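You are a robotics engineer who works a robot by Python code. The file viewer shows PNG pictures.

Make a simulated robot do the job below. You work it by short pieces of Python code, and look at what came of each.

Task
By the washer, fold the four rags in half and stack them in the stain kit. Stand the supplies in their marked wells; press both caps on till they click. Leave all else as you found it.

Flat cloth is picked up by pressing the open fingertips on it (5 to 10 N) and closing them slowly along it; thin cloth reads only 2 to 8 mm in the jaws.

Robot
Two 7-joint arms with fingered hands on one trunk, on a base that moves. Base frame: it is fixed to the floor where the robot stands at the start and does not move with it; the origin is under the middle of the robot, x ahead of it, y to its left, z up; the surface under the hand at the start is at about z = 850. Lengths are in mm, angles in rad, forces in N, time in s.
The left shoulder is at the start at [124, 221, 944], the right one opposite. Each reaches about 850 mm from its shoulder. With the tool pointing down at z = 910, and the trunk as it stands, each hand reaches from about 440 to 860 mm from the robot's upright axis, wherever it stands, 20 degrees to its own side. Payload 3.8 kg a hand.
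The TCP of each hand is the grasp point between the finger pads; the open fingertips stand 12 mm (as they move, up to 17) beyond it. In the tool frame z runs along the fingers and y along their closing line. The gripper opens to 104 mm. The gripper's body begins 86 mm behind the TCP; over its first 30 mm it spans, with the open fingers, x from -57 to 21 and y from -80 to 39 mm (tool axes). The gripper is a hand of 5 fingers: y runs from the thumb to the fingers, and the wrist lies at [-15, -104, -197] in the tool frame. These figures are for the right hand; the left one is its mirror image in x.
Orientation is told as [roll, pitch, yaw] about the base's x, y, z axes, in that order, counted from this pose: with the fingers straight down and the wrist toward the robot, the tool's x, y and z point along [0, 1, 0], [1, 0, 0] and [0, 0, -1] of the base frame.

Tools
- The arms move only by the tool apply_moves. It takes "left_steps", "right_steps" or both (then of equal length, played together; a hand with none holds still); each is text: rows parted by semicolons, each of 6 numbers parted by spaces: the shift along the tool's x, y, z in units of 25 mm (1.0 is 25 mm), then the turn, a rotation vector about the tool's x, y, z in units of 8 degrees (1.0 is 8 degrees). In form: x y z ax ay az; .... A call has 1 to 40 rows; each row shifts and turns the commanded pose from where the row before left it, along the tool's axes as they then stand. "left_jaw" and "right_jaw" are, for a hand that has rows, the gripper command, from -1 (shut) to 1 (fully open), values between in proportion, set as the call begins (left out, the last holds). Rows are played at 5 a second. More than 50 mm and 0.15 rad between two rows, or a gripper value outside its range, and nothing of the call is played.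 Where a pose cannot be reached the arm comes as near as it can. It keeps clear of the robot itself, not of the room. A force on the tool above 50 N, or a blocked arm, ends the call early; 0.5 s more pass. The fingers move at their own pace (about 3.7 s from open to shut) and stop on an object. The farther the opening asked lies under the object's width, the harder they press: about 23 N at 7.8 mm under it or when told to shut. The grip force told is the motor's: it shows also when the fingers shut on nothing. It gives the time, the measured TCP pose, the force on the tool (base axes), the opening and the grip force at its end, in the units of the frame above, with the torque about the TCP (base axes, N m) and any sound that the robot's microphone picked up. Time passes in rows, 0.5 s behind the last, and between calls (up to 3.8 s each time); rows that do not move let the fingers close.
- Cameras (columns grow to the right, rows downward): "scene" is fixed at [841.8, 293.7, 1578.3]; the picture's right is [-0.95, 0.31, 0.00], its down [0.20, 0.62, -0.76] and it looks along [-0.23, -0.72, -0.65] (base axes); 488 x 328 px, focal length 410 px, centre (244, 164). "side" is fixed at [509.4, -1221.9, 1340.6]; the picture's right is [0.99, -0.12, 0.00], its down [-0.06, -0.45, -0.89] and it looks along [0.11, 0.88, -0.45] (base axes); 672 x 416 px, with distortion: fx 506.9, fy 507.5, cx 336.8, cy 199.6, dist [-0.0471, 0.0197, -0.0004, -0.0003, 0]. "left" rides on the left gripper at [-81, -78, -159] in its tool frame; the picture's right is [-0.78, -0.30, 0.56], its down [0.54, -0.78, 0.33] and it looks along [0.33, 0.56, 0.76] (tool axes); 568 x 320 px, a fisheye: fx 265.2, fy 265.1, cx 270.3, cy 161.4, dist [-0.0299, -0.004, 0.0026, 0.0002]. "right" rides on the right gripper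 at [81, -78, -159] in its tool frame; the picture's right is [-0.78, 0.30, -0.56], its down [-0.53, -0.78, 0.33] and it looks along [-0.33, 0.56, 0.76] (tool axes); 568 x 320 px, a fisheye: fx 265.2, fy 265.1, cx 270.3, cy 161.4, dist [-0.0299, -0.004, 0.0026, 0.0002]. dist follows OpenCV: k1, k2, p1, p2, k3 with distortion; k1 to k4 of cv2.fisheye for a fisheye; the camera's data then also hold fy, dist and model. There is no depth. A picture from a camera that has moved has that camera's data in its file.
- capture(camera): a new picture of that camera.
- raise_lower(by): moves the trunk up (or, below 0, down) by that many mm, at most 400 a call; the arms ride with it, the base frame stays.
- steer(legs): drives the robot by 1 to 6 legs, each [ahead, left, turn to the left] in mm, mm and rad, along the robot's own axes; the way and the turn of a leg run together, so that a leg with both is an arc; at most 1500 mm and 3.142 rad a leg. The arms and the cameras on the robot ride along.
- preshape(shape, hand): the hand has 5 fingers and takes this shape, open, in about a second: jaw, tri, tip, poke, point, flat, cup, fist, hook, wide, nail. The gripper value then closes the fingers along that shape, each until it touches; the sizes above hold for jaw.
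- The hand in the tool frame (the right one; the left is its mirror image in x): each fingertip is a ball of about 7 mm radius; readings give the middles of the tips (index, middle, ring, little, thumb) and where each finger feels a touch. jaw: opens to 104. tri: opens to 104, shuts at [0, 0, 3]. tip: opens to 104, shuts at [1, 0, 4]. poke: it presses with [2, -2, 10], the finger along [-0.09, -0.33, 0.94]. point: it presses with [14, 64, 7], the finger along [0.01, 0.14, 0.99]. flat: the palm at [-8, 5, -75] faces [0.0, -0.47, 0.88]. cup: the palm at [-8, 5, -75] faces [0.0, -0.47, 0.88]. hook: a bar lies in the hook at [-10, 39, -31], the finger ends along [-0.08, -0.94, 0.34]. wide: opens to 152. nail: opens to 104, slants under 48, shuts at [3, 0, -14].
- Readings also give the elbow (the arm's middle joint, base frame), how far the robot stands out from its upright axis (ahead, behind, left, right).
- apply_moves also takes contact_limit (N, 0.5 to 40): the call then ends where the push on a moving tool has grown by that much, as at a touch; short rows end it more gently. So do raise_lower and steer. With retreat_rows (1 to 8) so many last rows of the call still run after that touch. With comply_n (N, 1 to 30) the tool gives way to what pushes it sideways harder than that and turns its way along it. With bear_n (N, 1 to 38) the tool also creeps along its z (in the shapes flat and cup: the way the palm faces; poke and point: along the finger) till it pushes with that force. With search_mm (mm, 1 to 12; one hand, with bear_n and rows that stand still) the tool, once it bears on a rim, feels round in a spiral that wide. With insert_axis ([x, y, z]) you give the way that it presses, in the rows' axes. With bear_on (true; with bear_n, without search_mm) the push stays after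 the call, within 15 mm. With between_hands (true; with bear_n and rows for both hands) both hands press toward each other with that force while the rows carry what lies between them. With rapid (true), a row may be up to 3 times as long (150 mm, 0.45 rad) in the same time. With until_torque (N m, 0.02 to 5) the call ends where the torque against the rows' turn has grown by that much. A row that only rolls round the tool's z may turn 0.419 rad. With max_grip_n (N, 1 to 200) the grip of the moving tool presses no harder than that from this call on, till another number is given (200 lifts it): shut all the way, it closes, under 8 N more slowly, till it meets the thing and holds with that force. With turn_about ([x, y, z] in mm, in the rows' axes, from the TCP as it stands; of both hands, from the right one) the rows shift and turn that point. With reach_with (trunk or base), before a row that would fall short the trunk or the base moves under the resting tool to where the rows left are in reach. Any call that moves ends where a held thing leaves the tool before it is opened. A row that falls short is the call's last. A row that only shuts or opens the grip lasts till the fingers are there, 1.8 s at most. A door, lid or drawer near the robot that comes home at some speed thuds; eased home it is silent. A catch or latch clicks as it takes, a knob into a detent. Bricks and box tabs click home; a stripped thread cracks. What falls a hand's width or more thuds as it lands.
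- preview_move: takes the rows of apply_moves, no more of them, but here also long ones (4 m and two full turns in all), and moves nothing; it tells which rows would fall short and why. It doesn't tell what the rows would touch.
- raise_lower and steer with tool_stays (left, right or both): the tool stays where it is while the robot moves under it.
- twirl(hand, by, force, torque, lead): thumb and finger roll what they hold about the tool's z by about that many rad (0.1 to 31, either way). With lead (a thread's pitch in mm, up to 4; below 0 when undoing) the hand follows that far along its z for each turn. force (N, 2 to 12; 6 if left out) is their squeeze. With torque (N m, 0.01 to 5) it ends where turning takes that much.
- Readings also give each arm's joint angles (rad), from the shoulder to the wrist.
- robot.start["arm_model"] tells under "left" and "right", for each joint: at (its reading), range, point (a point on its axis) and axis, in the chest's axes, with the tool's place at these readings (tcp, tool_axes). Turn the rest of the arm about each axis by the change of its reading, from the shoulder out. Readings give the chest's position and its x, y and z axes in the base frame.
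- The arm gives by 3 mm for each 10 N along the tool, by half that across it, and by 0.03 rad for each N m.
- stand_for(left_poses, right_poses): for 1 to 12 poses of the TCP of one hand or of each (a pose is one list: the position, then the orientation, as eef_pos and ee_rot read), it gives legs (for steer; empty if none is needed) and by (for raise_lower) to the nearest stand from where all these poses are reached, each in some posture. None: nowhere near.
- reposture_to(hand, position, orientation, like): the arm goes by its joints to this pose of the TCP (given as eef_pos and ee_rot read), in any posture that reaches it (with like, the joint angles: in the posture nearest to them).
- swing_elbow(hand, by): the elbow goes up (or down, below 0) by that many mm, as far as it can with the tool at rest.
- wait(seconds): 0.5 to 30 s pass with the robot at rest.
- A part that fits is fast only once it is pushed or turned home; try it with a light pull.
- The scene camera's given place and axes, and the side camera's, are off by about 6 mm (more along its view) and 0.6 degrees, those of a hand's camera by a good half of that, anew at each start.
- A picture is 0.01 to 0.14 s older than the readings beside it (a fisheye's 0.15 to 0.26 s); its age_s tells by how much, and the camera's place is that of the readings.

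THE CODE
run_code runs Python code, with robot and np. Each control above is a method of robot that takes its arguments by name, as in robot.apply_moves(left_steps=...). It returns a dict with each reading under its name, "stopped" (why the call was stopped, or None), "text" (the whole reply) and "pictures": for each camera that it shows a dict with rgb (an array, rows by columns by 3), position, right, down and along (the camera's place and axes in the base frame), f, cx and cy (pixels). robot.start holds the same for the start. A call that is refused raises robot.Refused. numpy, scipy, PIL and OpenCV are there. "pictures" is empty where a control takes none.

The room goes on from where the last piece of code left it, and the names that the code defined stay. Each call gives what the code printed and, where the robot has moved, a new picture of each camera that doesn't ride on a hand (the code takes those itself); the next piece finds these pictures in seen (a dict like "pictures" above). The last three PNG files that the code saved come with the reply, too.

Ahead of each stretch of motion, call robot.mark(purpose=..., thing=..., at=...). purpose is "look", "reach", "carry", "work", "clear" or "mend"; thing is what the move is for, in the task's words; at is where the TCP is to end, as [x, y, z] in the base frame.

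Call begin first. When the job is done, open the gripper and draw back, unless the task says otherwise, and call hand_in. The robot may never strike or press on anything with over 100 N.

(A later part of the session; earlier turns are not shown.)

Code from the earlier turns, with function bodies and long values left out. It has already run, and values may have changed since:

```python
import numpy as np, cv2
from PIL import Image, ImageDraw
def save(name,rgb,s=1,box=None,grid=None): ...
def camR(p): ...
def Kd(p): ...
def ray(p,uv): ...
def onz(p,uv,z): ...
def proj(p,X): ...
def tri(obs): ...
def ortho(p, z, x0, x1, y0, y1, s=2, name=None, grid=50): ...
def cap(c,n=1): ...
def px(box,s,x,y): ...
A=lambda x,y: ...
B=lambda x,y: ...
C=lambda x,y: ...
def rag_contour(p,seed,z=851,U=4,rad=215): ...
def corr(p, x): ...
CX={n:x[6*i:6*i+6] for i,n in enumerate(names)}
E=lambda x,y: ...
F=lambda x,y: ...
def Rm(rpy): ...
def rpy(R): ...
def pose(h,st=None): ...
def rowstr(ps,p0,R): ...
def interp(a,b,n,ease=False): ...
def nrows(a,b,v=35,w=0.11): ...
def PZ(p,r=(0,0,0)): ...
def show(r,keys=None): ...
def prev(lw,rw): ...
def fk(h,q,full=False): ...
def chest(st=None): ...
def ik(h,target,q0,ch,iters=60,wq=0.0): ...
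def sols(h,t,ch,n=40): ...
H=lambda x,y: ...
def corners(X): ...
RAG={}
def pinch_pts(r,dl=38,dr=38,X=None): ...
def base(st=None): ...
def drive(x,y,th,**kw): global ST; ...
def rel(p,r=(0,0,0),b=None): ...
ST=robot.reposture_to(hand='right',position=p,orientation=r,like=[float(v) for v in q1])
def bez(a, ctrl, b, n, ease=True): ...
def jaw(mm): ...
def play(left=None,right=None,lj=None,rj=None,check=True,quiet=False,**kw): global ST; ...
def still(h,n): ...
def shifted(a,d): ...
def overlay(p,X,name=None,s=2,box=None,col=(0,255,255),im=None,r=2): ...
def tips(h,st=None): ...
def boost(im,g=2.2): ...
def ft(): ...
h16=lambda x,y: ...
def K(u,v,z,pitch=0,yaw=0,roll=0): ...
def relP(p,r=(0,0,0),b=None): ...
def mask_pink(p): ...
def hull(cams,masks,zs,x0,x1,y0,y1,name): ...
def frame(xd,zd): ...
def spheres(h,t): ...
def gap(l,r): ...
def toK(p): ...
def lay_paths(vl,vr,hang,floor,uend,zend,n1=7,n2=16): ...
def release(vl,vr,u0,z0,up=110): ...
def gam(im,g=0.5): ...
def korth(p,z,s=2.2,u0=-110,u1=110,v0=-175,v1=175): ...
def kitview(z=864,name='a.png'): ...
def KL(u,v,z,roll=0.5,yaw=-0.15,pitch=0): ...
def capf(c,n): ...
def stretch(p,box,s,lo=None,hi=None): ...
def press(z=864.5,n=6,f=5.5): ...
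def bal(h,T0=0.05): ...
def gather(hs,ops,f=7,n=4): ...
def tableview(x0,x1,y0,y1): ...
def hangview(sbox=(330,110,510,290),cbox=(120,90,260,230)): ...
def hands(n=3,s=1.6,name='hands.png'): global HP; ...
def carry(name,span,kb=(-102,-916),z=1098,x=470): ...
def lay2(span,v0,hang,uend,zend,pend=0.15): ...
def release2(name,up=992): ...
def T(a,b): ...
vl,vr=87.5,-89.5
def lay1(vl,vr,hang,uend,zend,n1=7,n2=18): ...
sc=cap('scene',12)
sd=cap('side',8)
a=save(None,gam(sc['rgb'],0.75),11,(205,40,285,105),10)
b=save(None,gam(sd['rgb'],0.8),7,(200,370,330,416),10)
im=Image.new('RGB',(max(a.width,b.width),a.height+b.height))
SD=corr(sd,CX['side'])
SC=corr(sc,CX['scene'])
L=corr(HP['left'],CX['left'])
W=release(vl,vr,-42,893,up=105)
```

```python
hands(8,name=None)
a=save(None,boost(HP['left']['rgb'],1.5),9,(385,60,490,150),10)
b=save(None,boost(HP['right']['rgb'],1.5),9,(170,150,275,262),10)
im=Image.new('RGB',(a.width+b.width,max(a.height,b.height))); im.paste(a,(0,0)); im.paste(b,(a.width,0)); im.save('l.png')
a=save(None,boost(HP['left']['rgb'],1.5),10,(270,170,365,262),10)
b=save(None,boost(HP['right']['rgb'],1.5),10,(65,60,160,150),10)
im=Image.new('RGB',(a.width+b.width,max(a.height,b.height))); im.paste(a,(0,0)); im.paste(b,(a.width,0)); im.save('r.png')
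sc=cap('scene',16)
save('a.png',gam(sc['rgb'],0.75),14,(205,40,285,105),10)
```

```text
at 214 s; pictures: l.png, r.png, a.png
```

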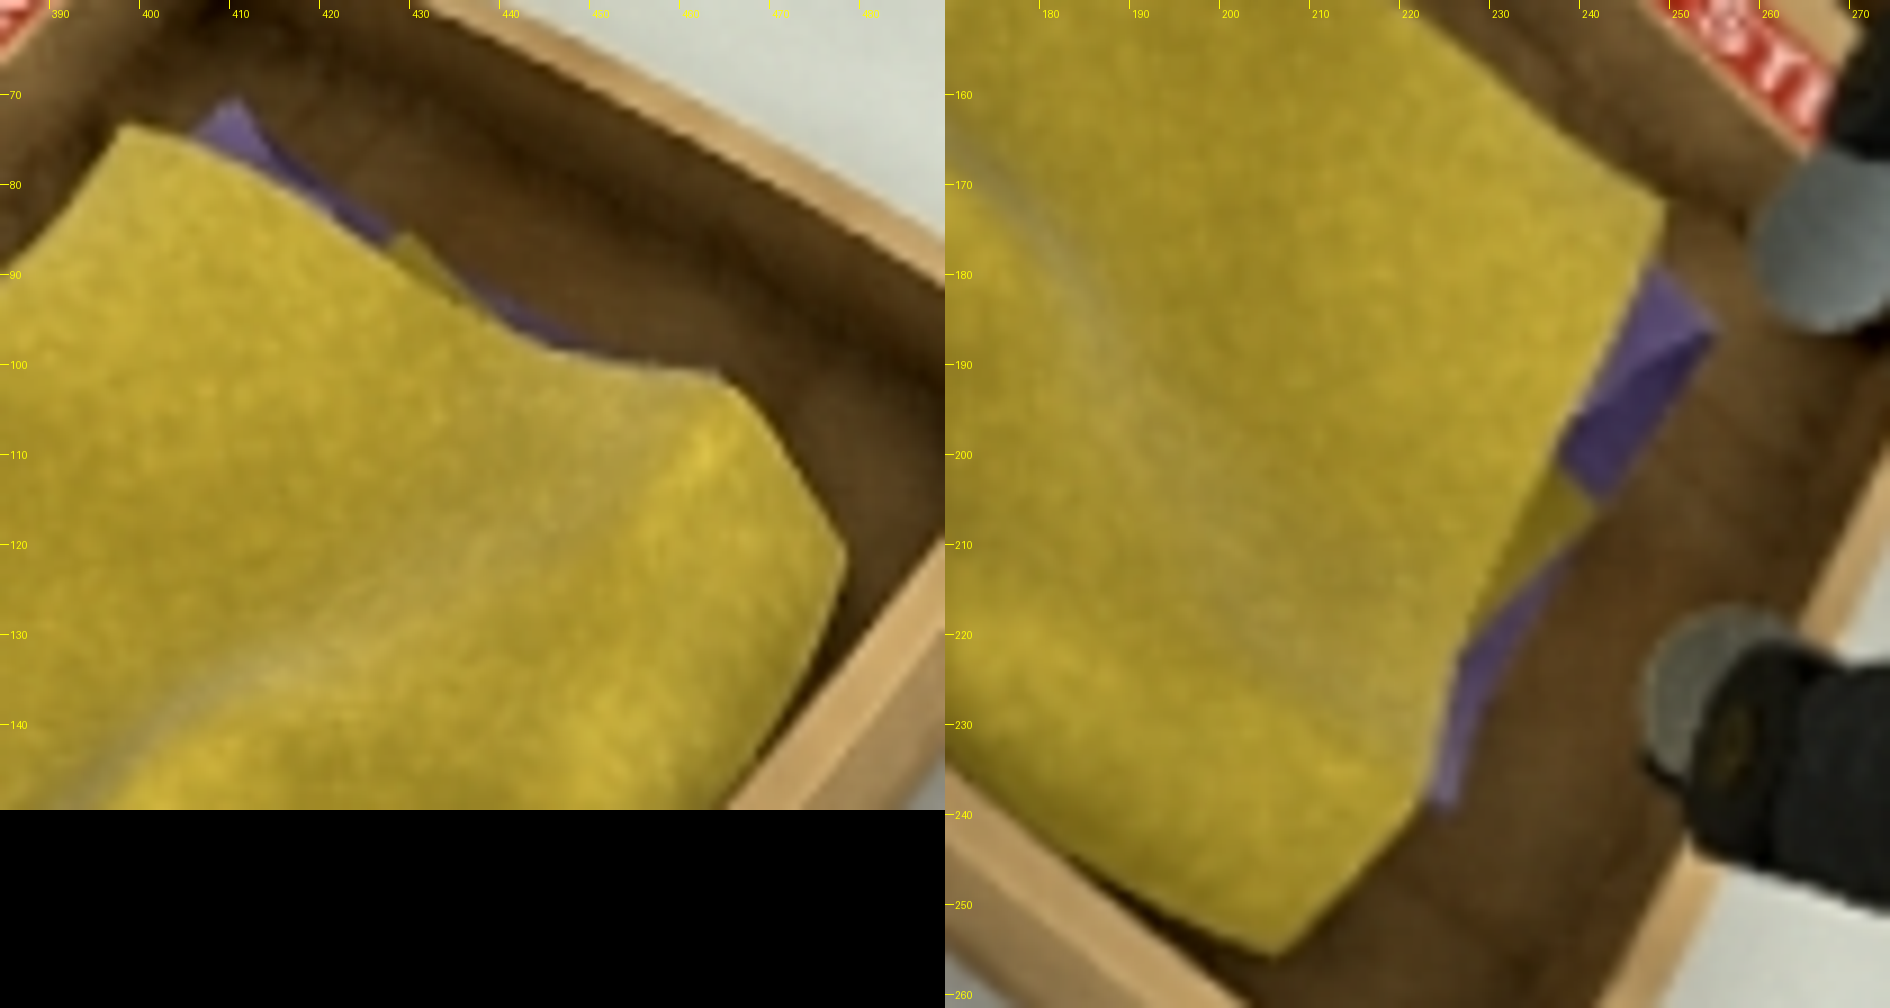

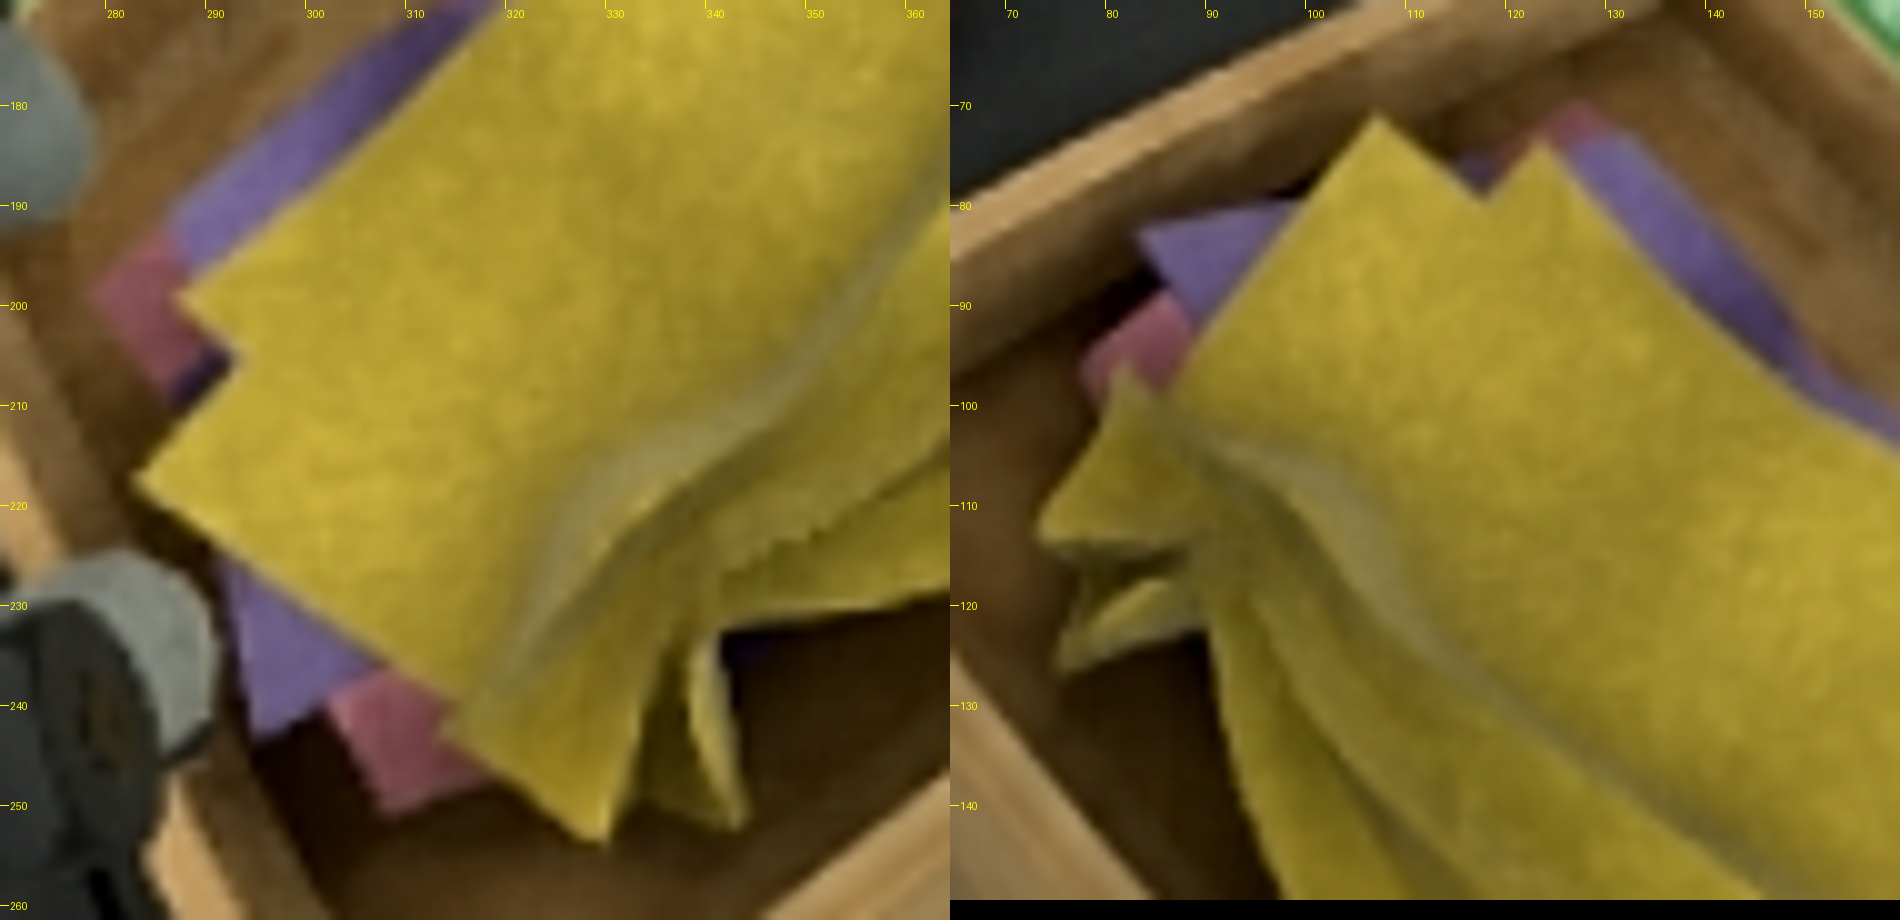

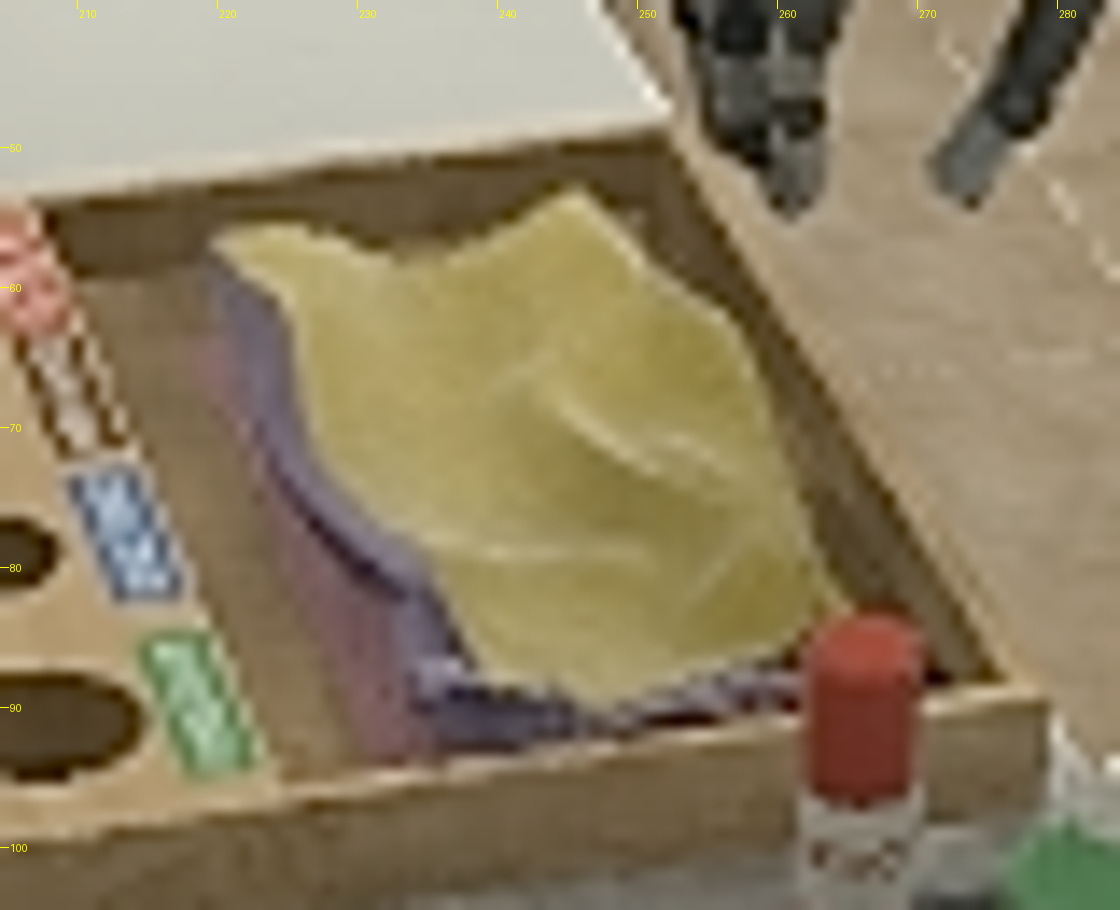

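```python
pp,yw=pinch_pts('green',41,29,X=np.vstack(RAG['green'][:2]))
print(pp,yw)
robot.mark(purpose='reach',thing='green rag',at=[float(pp[1][0]),float(pp[1][1]),862.0])
drive(75,-130,-0.06); show(ST)
hands(3,name='h.png'); tableview(640,1000,-350,30)
```

```text
green [820.84 -83.23] near/far -119.15293563287027 130.13559287523708
green [ 800.8  -258.19] near/far -123.22114851220465 128.2980973910658
[array([823.56, -83.55]), array([ 802.06, -258.33])] -0.1140227009512541
t 218.5 stopped: None
left [572.1, -76.7, 997.8] [0.005, -0.194, -0.283] F [0.4, 0.2, 0.2] T [-0.03, 0.06, -0.04] w 28.2 g 0.0 q [1.307, 0.84, -0.984, 2.274, 0.775, -1.517, 0.993] el [360.0, 273.1, 1053.0]
right [559.4, -276.8, 997.6] [0.0, -0.201, 0.155] F [-0.1, -0.1, 0.2] T [0.01, 0.01, 0.03] w 28.2 g 0.2 q [1.576, 1.03, -1.255, 2.302, 0.895, -1.323, 1.068] el [277.9, -602.2, 1107.8]
{'trunk travel left (down, up)': [-206.0, 250.0], 'robot x, y, heading': [74.0, -132.6, -0.06], 'stands out': [550.0, 350.0, 490.0, 520.0], 'chest position': [94.1, -133.4, 1132.8]}
at 219 s; pictures: scene, side, h.png, b.png
```

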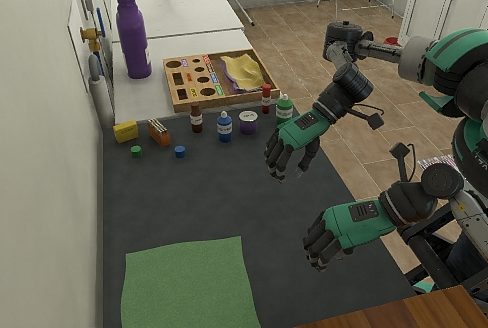

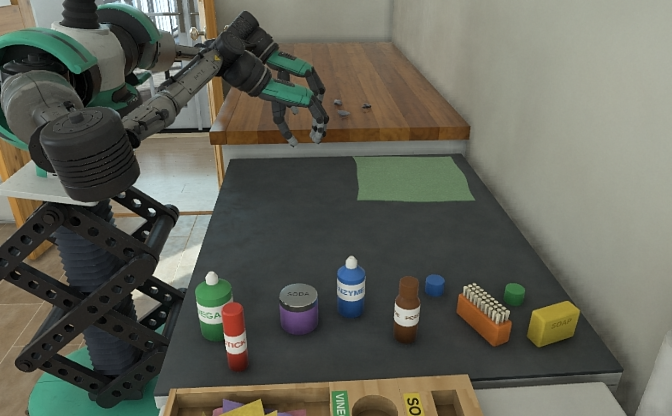

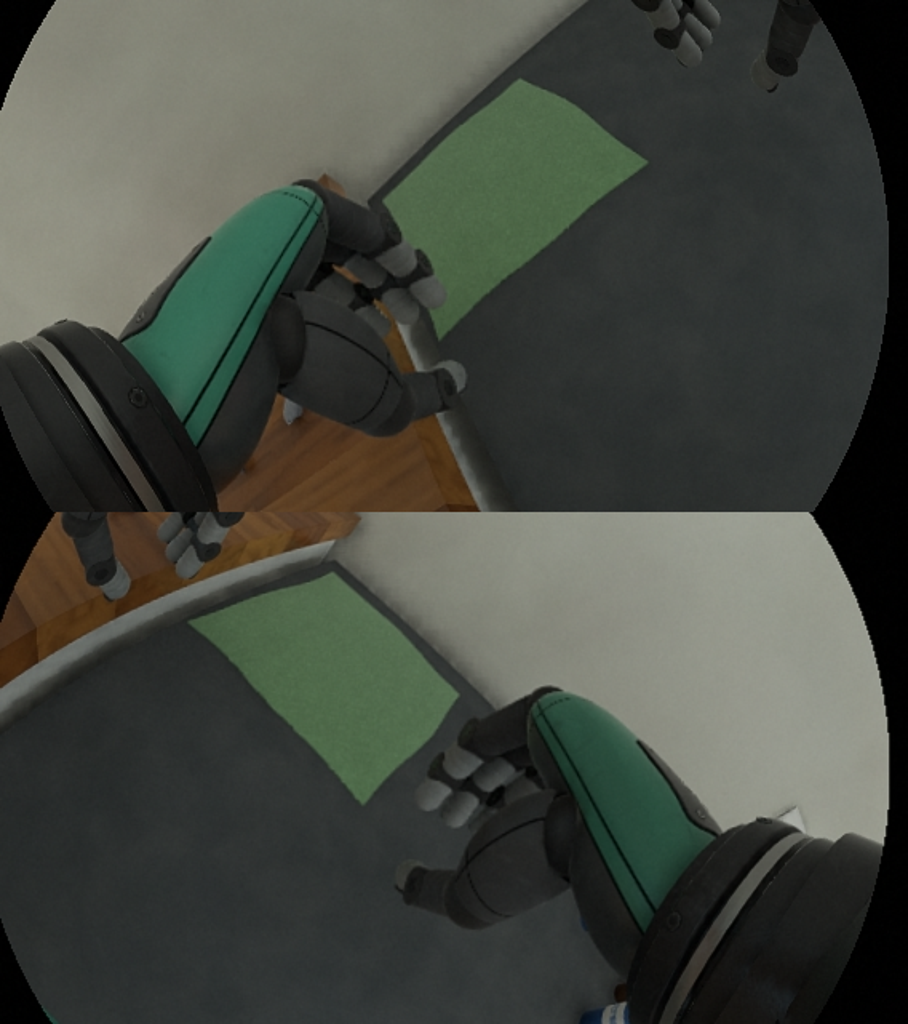

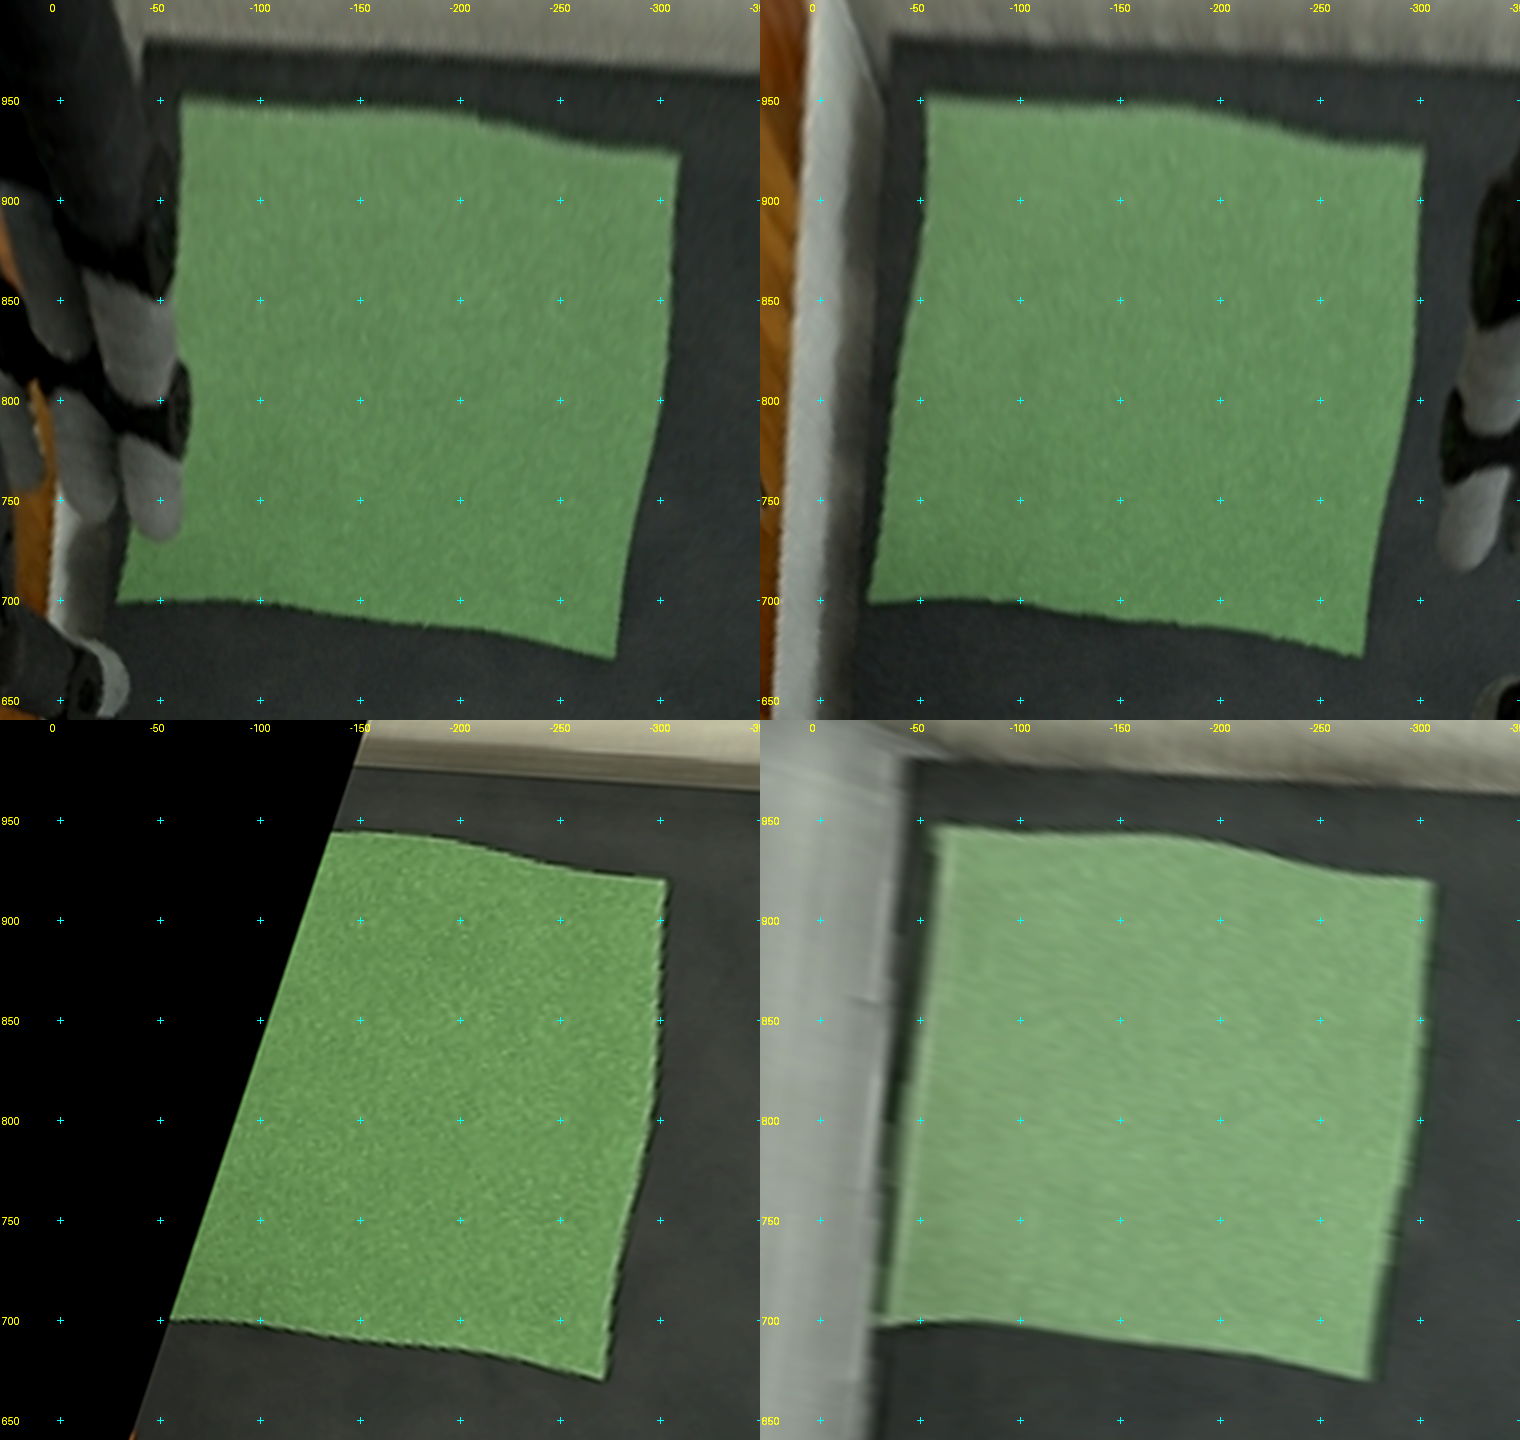

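```python
yw=-0.114
GP={'left':np.array([827.,-86.]),'right':np.array([806.,-263.])}
GY={'left':yw-0.17,'right':yw+0.17}
W=[];W2=[]
for h in ('left','right'):
    a=pose(h); g=PZ((*GP[h],900),(0,-0.006,GY[h]))
    W.append(bez(a,[np.r_[a[0][:2]*0.3+GP[h]*0.7,1000],np.r_[GP[h],975]],g,12))
    W2.append(interp(g,PZ((*GP[h],865),(0,-0.006,GY[h])),4))
print([gap(a,b)[0] for a,b in zip(*W)])
robot.mark(purpose='reach',thing='green rag',at=[806.,-263.,863.])
play(W[0],W[1],jaw(72),jaw(72))
if not ST['stopped']:
    play(W2[0],W2[1],contact_limit=6)
hands(2,name='h.png'); tableview(640,1000,-350,30)
```

```text
[38, 35, 31, 26, 21, 16, 12, 7, 3, 0, -2, -3]
t 221.4 stopped: None
left [827.5, -85.4, 899.4] [0.0, -0.01, -0.288] F [-0.1, -0.2, 0.1] T [0.03, -0.01, 0.02] w 69.3 g 0.0 q [1.478, 0.208, -1.042, 0.778, 0.885, -1.068, 0.276] el [433.9, 102.1, 1067.1]
right [806.4, -262.1, 899.7] [-0.003, -0.007, 0.057] F [0.1, 0.2, 0.3] T [-0.03, 0.02, -0.01] w 70.2 g 0.0 q [1.581, 0.26, -1.344, 0.869, 1.011, -1.042, 0.546] el [403.1, -421.9, 1088.9]
{"left joints allow a turn about the tool's z of": [0.349, -0.873], "right joints allow a turn about the tool's z of": [0.698, -0.698], 'trunk travel left (down, up)': [-206.0, 250.0], 'robot x, y, heading': [74.0, -132.7, -0.06], 'stands out': [820.0, 350.0, 340.0, 340.0], 'chest position': [94.3, -132.9, 1132.8]}
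t 223.8 stopped: None
left [826.9, -85.6, 865.6] [0.0, -0.003, -0.278] F [0.1, 0.0, 0.2] T [0.01, 0.03, 0.0] w 69.3 g 0.1 q [1.435, 0.188, -1.047, 0.74, 0.862, -1.016, 0.278] el [431.2, 96.9, 1053.9]
right [805.5, -263.3, 865.9] [-0.002, -0.007, 0.056] F [0.0, 0.2, 0.5] T [-0.04, 0.02, -0.02] w 70.2 g 0.0 q [1.527, 0.255, -1.349, 0.852, 0.981, -0.986, 0.557] el [400.9, -420.0, 1072.9]
{"left joints allow a turn about the tool's z of": [0.349, -0.698], "right joints allow a turn about the tool's z of": [0.698, -0.524], 'trunk travel left (down, up)': [-206.0, 250.0], 'robot x, y, heading': [74.0, -132.7, -0.06], 'stands out': [820.0, 350.0, 340.0, 340.0], 'chest position': [94.3, -133.0, 1132.7]}
at 224 s; pictures: scene, side, h.png, b.png
```

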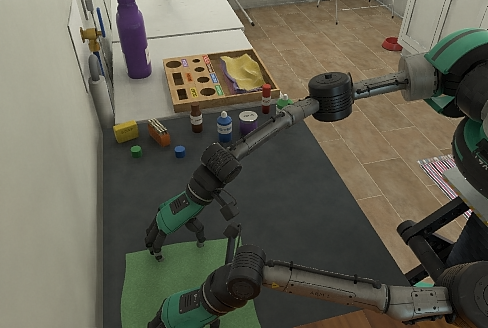

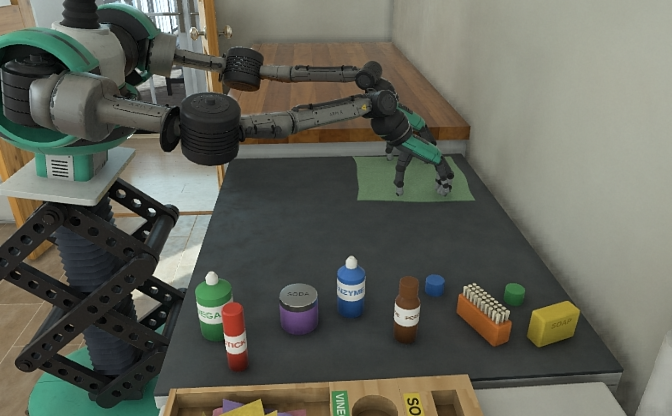

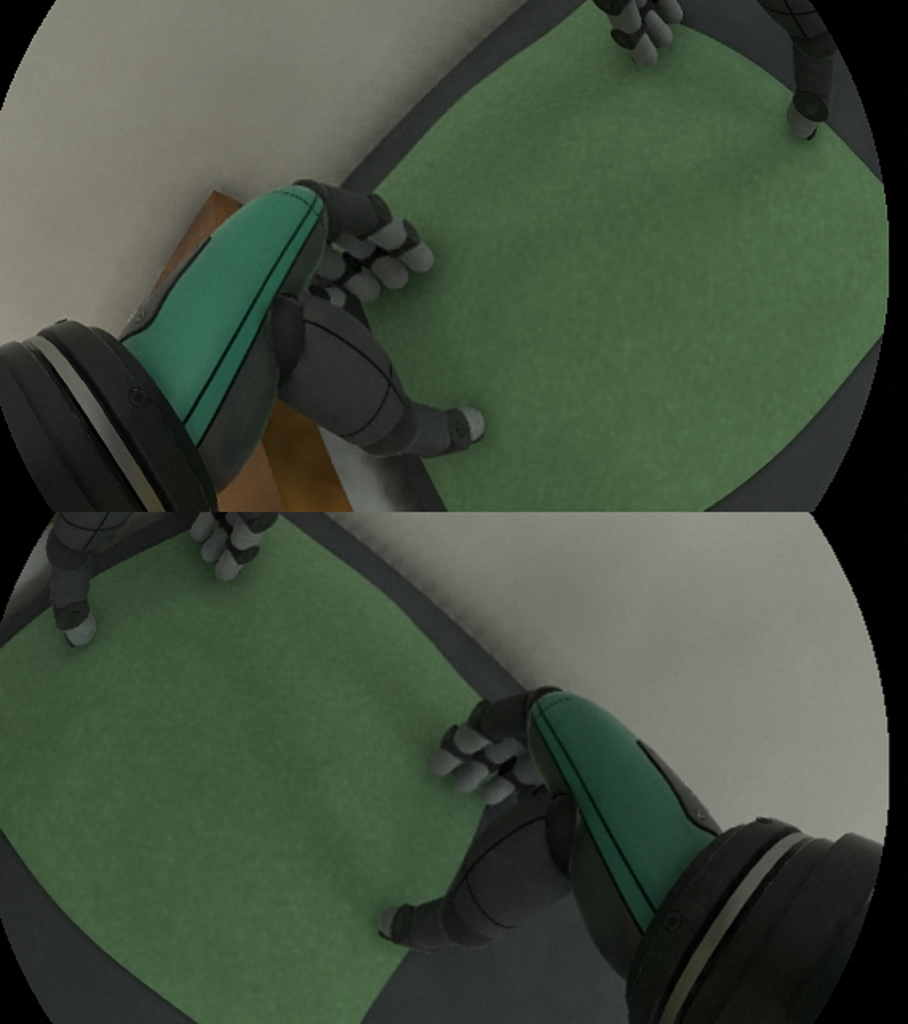

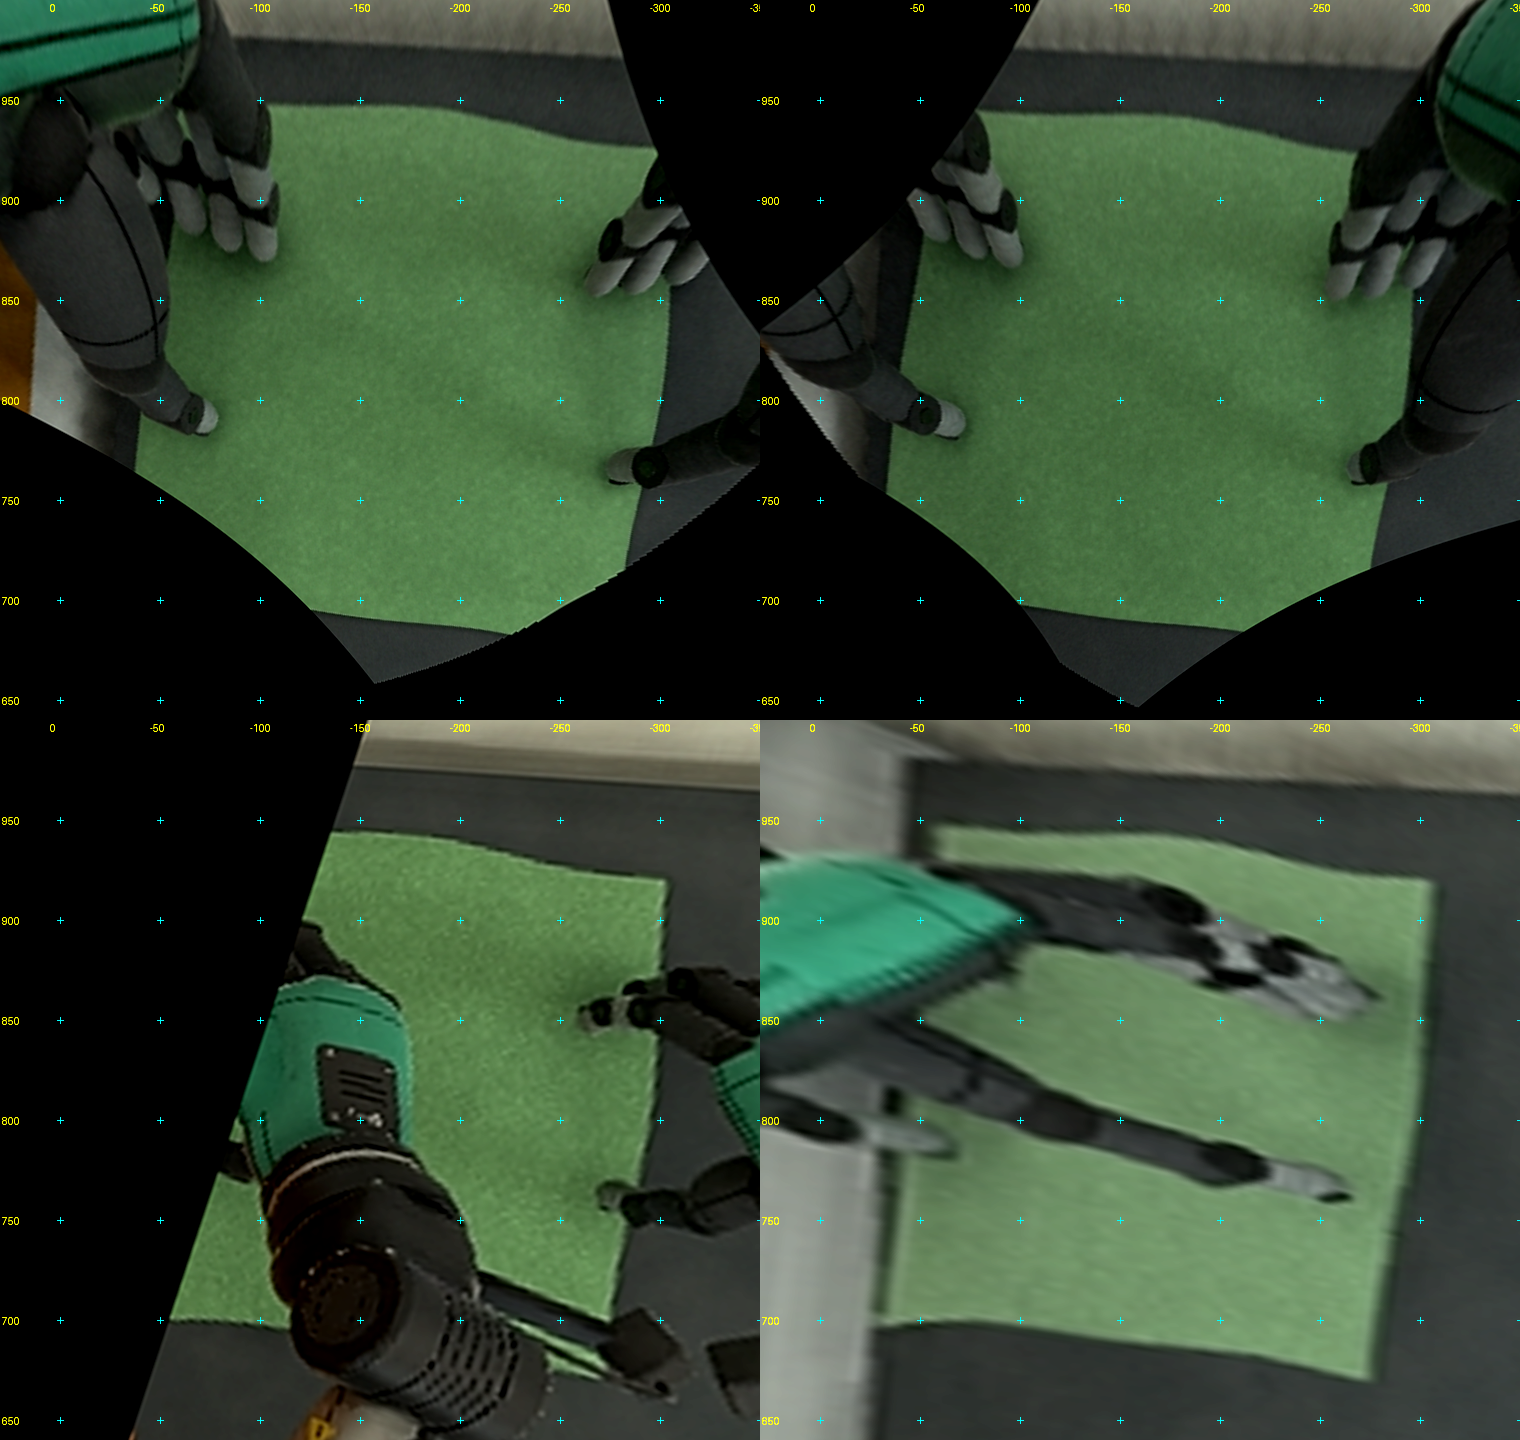

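```python
robot.mark(purpose='work',thing='green rag',at=[806.,-263.,862.])
press(z=864.5,n=7,f=5.5)
ft()
play(still('left',14),still('right',14),-1,-1,bear_n=4.5,check=False)
ft()
hands(2,name='h.png'); tableview(640,1000,-350,30)
```

```text
t 225.7 stopped: None
left [826.2, -86.4, 863.1] [0.003, -0.007, -0.279] F [-0.8, 0.1, 5.8] T [0.01, -0.23, 0.03] w 69.6 g 0.1 q [1.429, 0.183, -1.047, 0.73, 0.857, -1.005, 0.276] el [431.2, 95.1, 1053.0]
right [804.8, -262.6, 861.5] [0.003, -0.002, 0.058] F [-0.5, -0.7, 5.4] T [-0.06, -0.14, 0.0] w 69.9 g 0.0 q [1.52, 0.244, -1.346, 0.829, 0.986, -0.979, 0.545] el [401.1, -417.0, 1071.1]
{'left_mean force': [-0.23, -0.1, 4.98], 'right_mean force': [0.17, -0.22, 3.89], "left joints allow a turn about the tool's z of": [0.349, -0.698], "right joints allow a turn about the tool's z of": [0.698, -0.524], 'trunk travel left (down, up)': [-206.0, 250.0], 'robot x, y, heading': [74.0, -132.7, -0.06], 'stands out': [820.0, 350.0, 340.0, 340.0], 'chest position': [92.6, -133.0, 1132.7]}
['left_fingertips: [[-7.4, 43.3, 3.5], [11.4, 43.2, 4.3], [27.8, 43.4, 1.3], [41.7, 41.0, -11.8], [-0.1, -44.1, 2.6]]', 'right_fingertips: [[5.9, 42.2, 4.3], [-10.9, 42.5, 4.0], [-28.6, 42.7, 1.1], [-43.3, 44.1, -12.9], [0.0, -44.1, 3.9]]']
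t 229.5 stopped: stopped in row 2 (left hand): the held thing left the tool; the commanded pose is now the measured one
left [826.6, -86.4, 863.3] [0.001, 0.004, -0.279] F [0.7, -0.2, 2.0] T [0.06, 0.04, 0.0] w 13.5 g 0.1 q [1.436, 0.176, -1.044, 0.714, 0.864, -1.014, 0.267] el [432.1, 92.9, 1055.1]
right [805.2, -261.4, 861.0] [0.004, 0.0, 0.059] F [0.1, 0.1, 2.8] T [-0.07, 0.04, 0.01] w 8.7 g 22.6 q [1.52, 0.241, -1.342, 0.829, 0.988, -0.983, 0.541] el [401.0, -415.9, 1070.9]
{'left_mean force': [2.14, -0.88, 2.62], 'right_mean force': [1.34, 0.94, 4.44], "left joints allow a turn about the tool's z of": [0.349, -0.698], "right joints allow a turn about the tool's z of": [0.698, -0.524], 'trunk travel left (down, up)': [-206.0, 250.0], 'robot x, y, heading': [74.0, -132.7, -0.06], 'stands out': [810.0, 350.0, 340.0, 340.0], 'chest position': [93.7, -133.0, 1132.9], 'stopped in row 2 (left hand)': 'the held thing left the tool; the commanded pose is now the measured one'}
['left_fingertips: [[-5.9, 14.9, 4.0], [10.3, 18.8, 4.2], [27.2, 15.9, 1.4], [41.9, 36.0, -12.0], [-0.4, -9.1, 2.6]]', 'right_fingertips: [[6.9, 1.0, 4.8], [-11.1, 18.8, 2.8], [-26.8, 3.1, 1.5], [-43.1, 6.4, -12.2], [-1.7, -11.3, 1.2]]']
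at 230 s; pictures: scene, side, h.png, b.png
```

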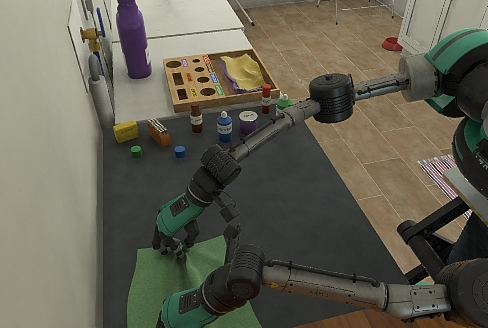

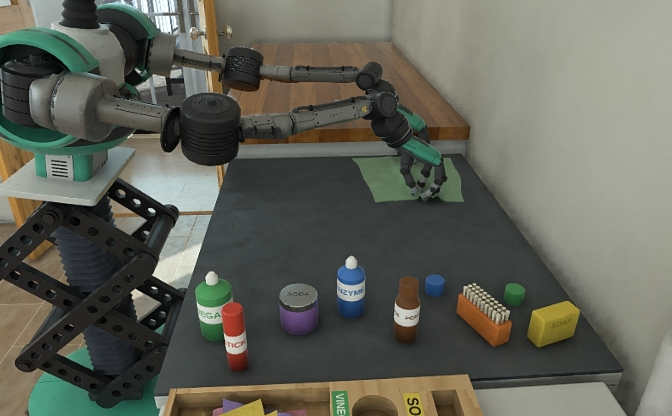

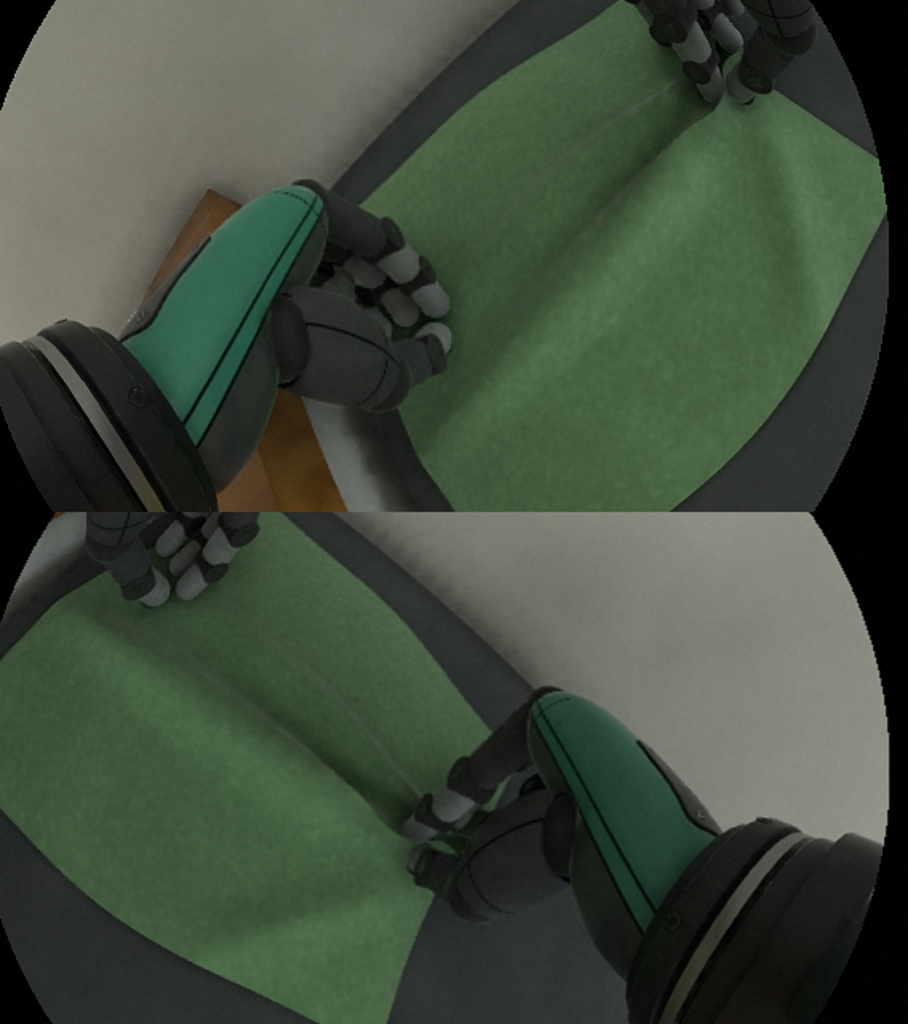

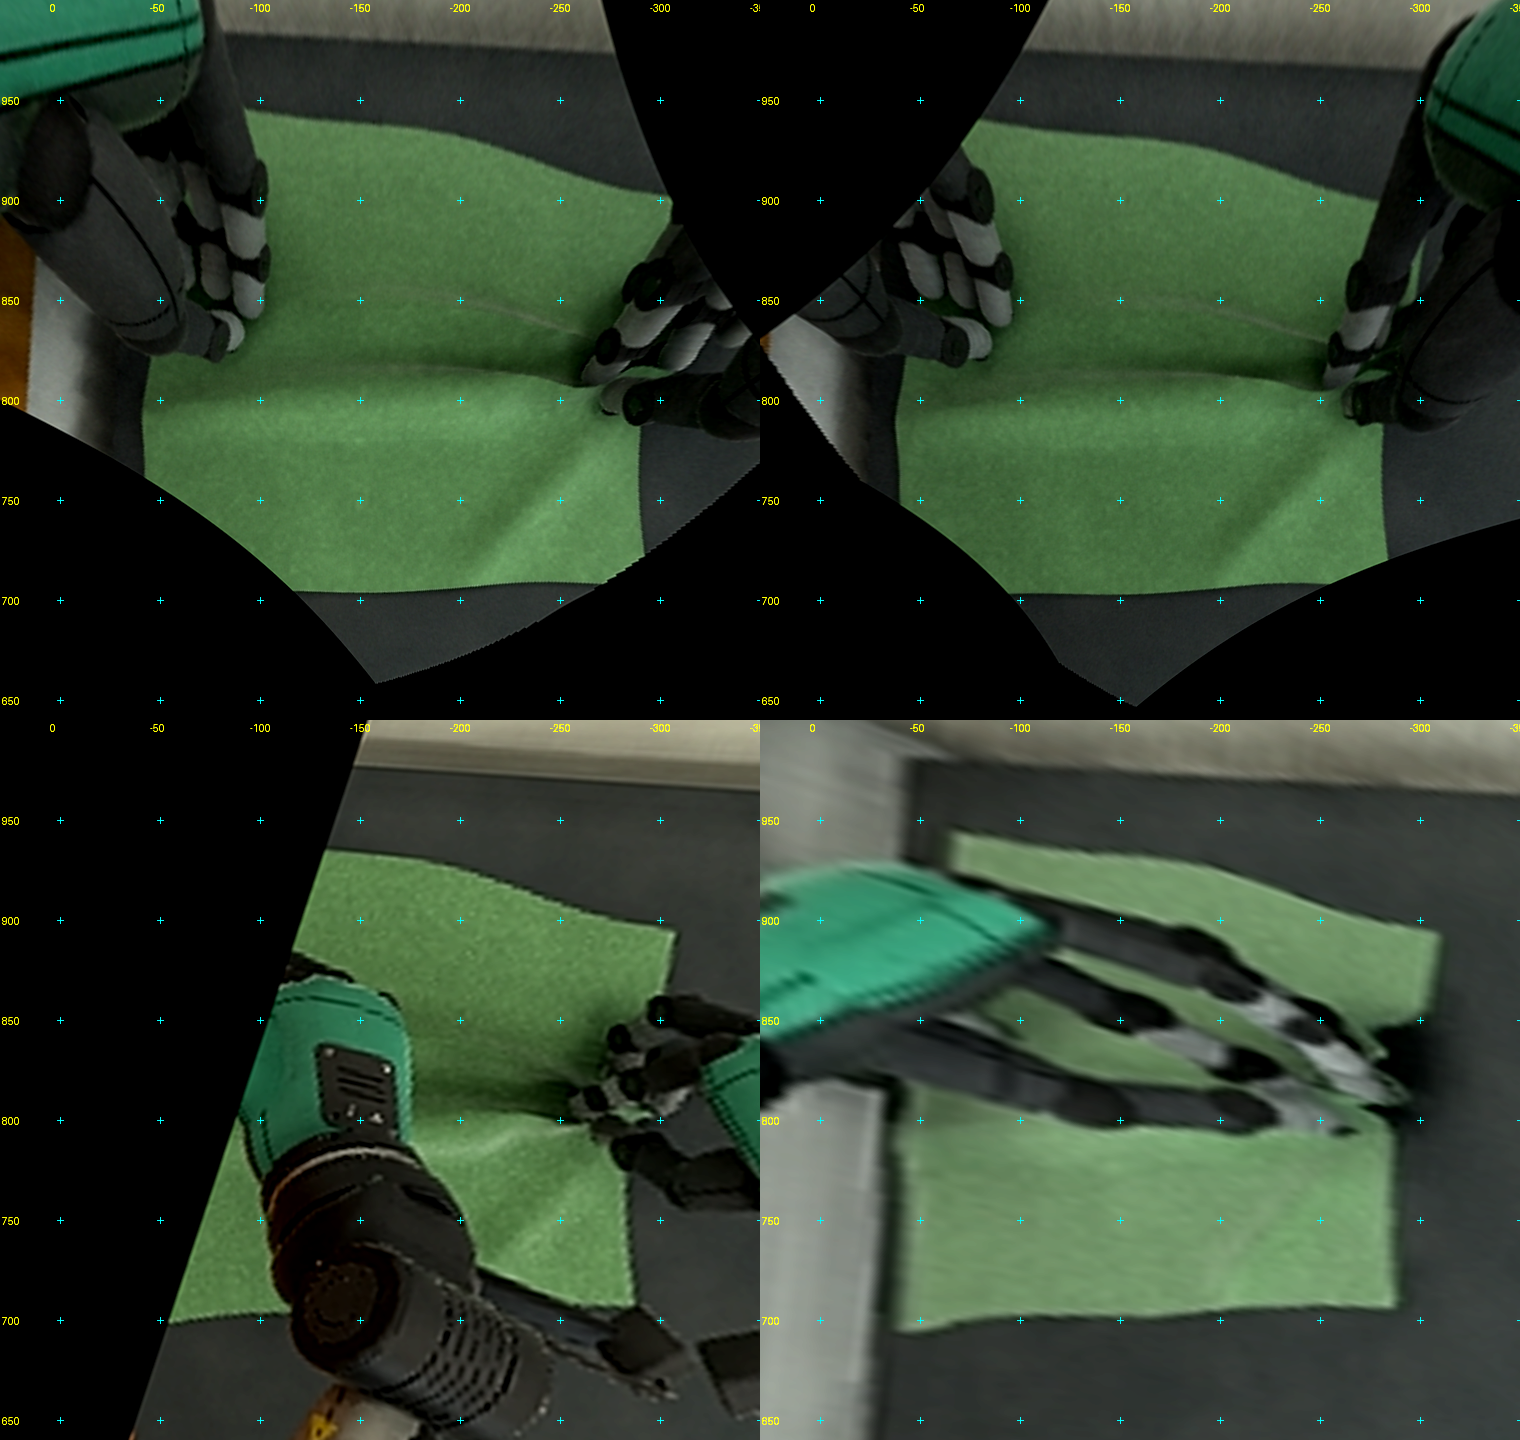

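```python
robot.mark(purpose='mend',thing='green rag',at=[824.,-87.,862.])
a=pose('left'); up=PZ((825,-87,880),(0,-0.006,GY['left'])); g=PZ((823.5,-87,863.5),(0,-0.006,GY['left']))
play(interp(a,up,2),None,None,None,quiet=True)
play([up]*9+interp(up,g,3),None,jaw(72),None,quiet=True)
play(still('left',7),None,bear_n=7,check=False)
play(still('left',14),None,-1,None,bear_n=6,check=False)
ft()
hands(2,name='h.png'); tableview(640,1000,-350,30)
```

```text
t 235.7 stopped: None
left [823.2, -87.2, 862.7] [0.002, -0.005, -0.283] F [-0.5, 0.8, 6.9] T [0.06, 0.02, 0.11] w 71.1 g 0.1 q [1.419, 0.194, -1.038, 0.761, 0.846, -1.018, 0.284] el [430.1, 99.3, 1050.0]
{'left_mean force': [-0.16, 0.53, 5.56], 'right_mean force': [0.58, 0.0, 3.23], "left joints allow a turn about the tool's z of": [0.349, -0.873], 'trunk travel left (down, up)': [-206.0, 250.0], 'robot x, y, heading': [74.0, -132.7, -0.06], 'stands out': [820.0, 350.0, 340.0, 340.0], 'chest position': [92.7, -132.7, 1132.8]}
t 241.5 stopped: None
left [824.0, -87.8, 862.7] [0.0, -0.01, -0.286] F [3.2, 0.2, 6.9] T [0.0, -0.05, 0.02] w 12.3 g 22.9 q [1.415, 0.195, -1.035, 0.764, 0.845, -1.012, 0.281] el [430.0, 98.9, 1049.1]
{'left_mean force': [2.86, -0.95, 5.8], 'right_mean force': [0.31, -0.21, 3.63], "left joints allow a turn about the tool's z of": [0.349, -0.873], 'trunk travel left (down, up)': [-206.0, 250.0], 'robot x, y, heading': [74.0, -132.7, -0.06], 'stands out': [800.0, 350.0, 340.0, 340.0], 'chest position': [93.0, -132.8, 1132.8]}
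['left_fingertips: [[-6.0, 10.4, 3.4], [11.1, 16.4, 2.1], [26.9, 11.9, -0.6], [42.9, 39.6, -11.4], [-1.4, 5.8, -3.1]]', 'right_fingertips: [[6.9, 1.9, 4.0], [-10.8, 16.4, 2.6], [-27.6, -0.7, 0.4], [-43.4, 2.1, -12.1], [-1.3, -10.4, 1.9]]']
at 242 s; pictures: scene, side, h.png, b.png
```

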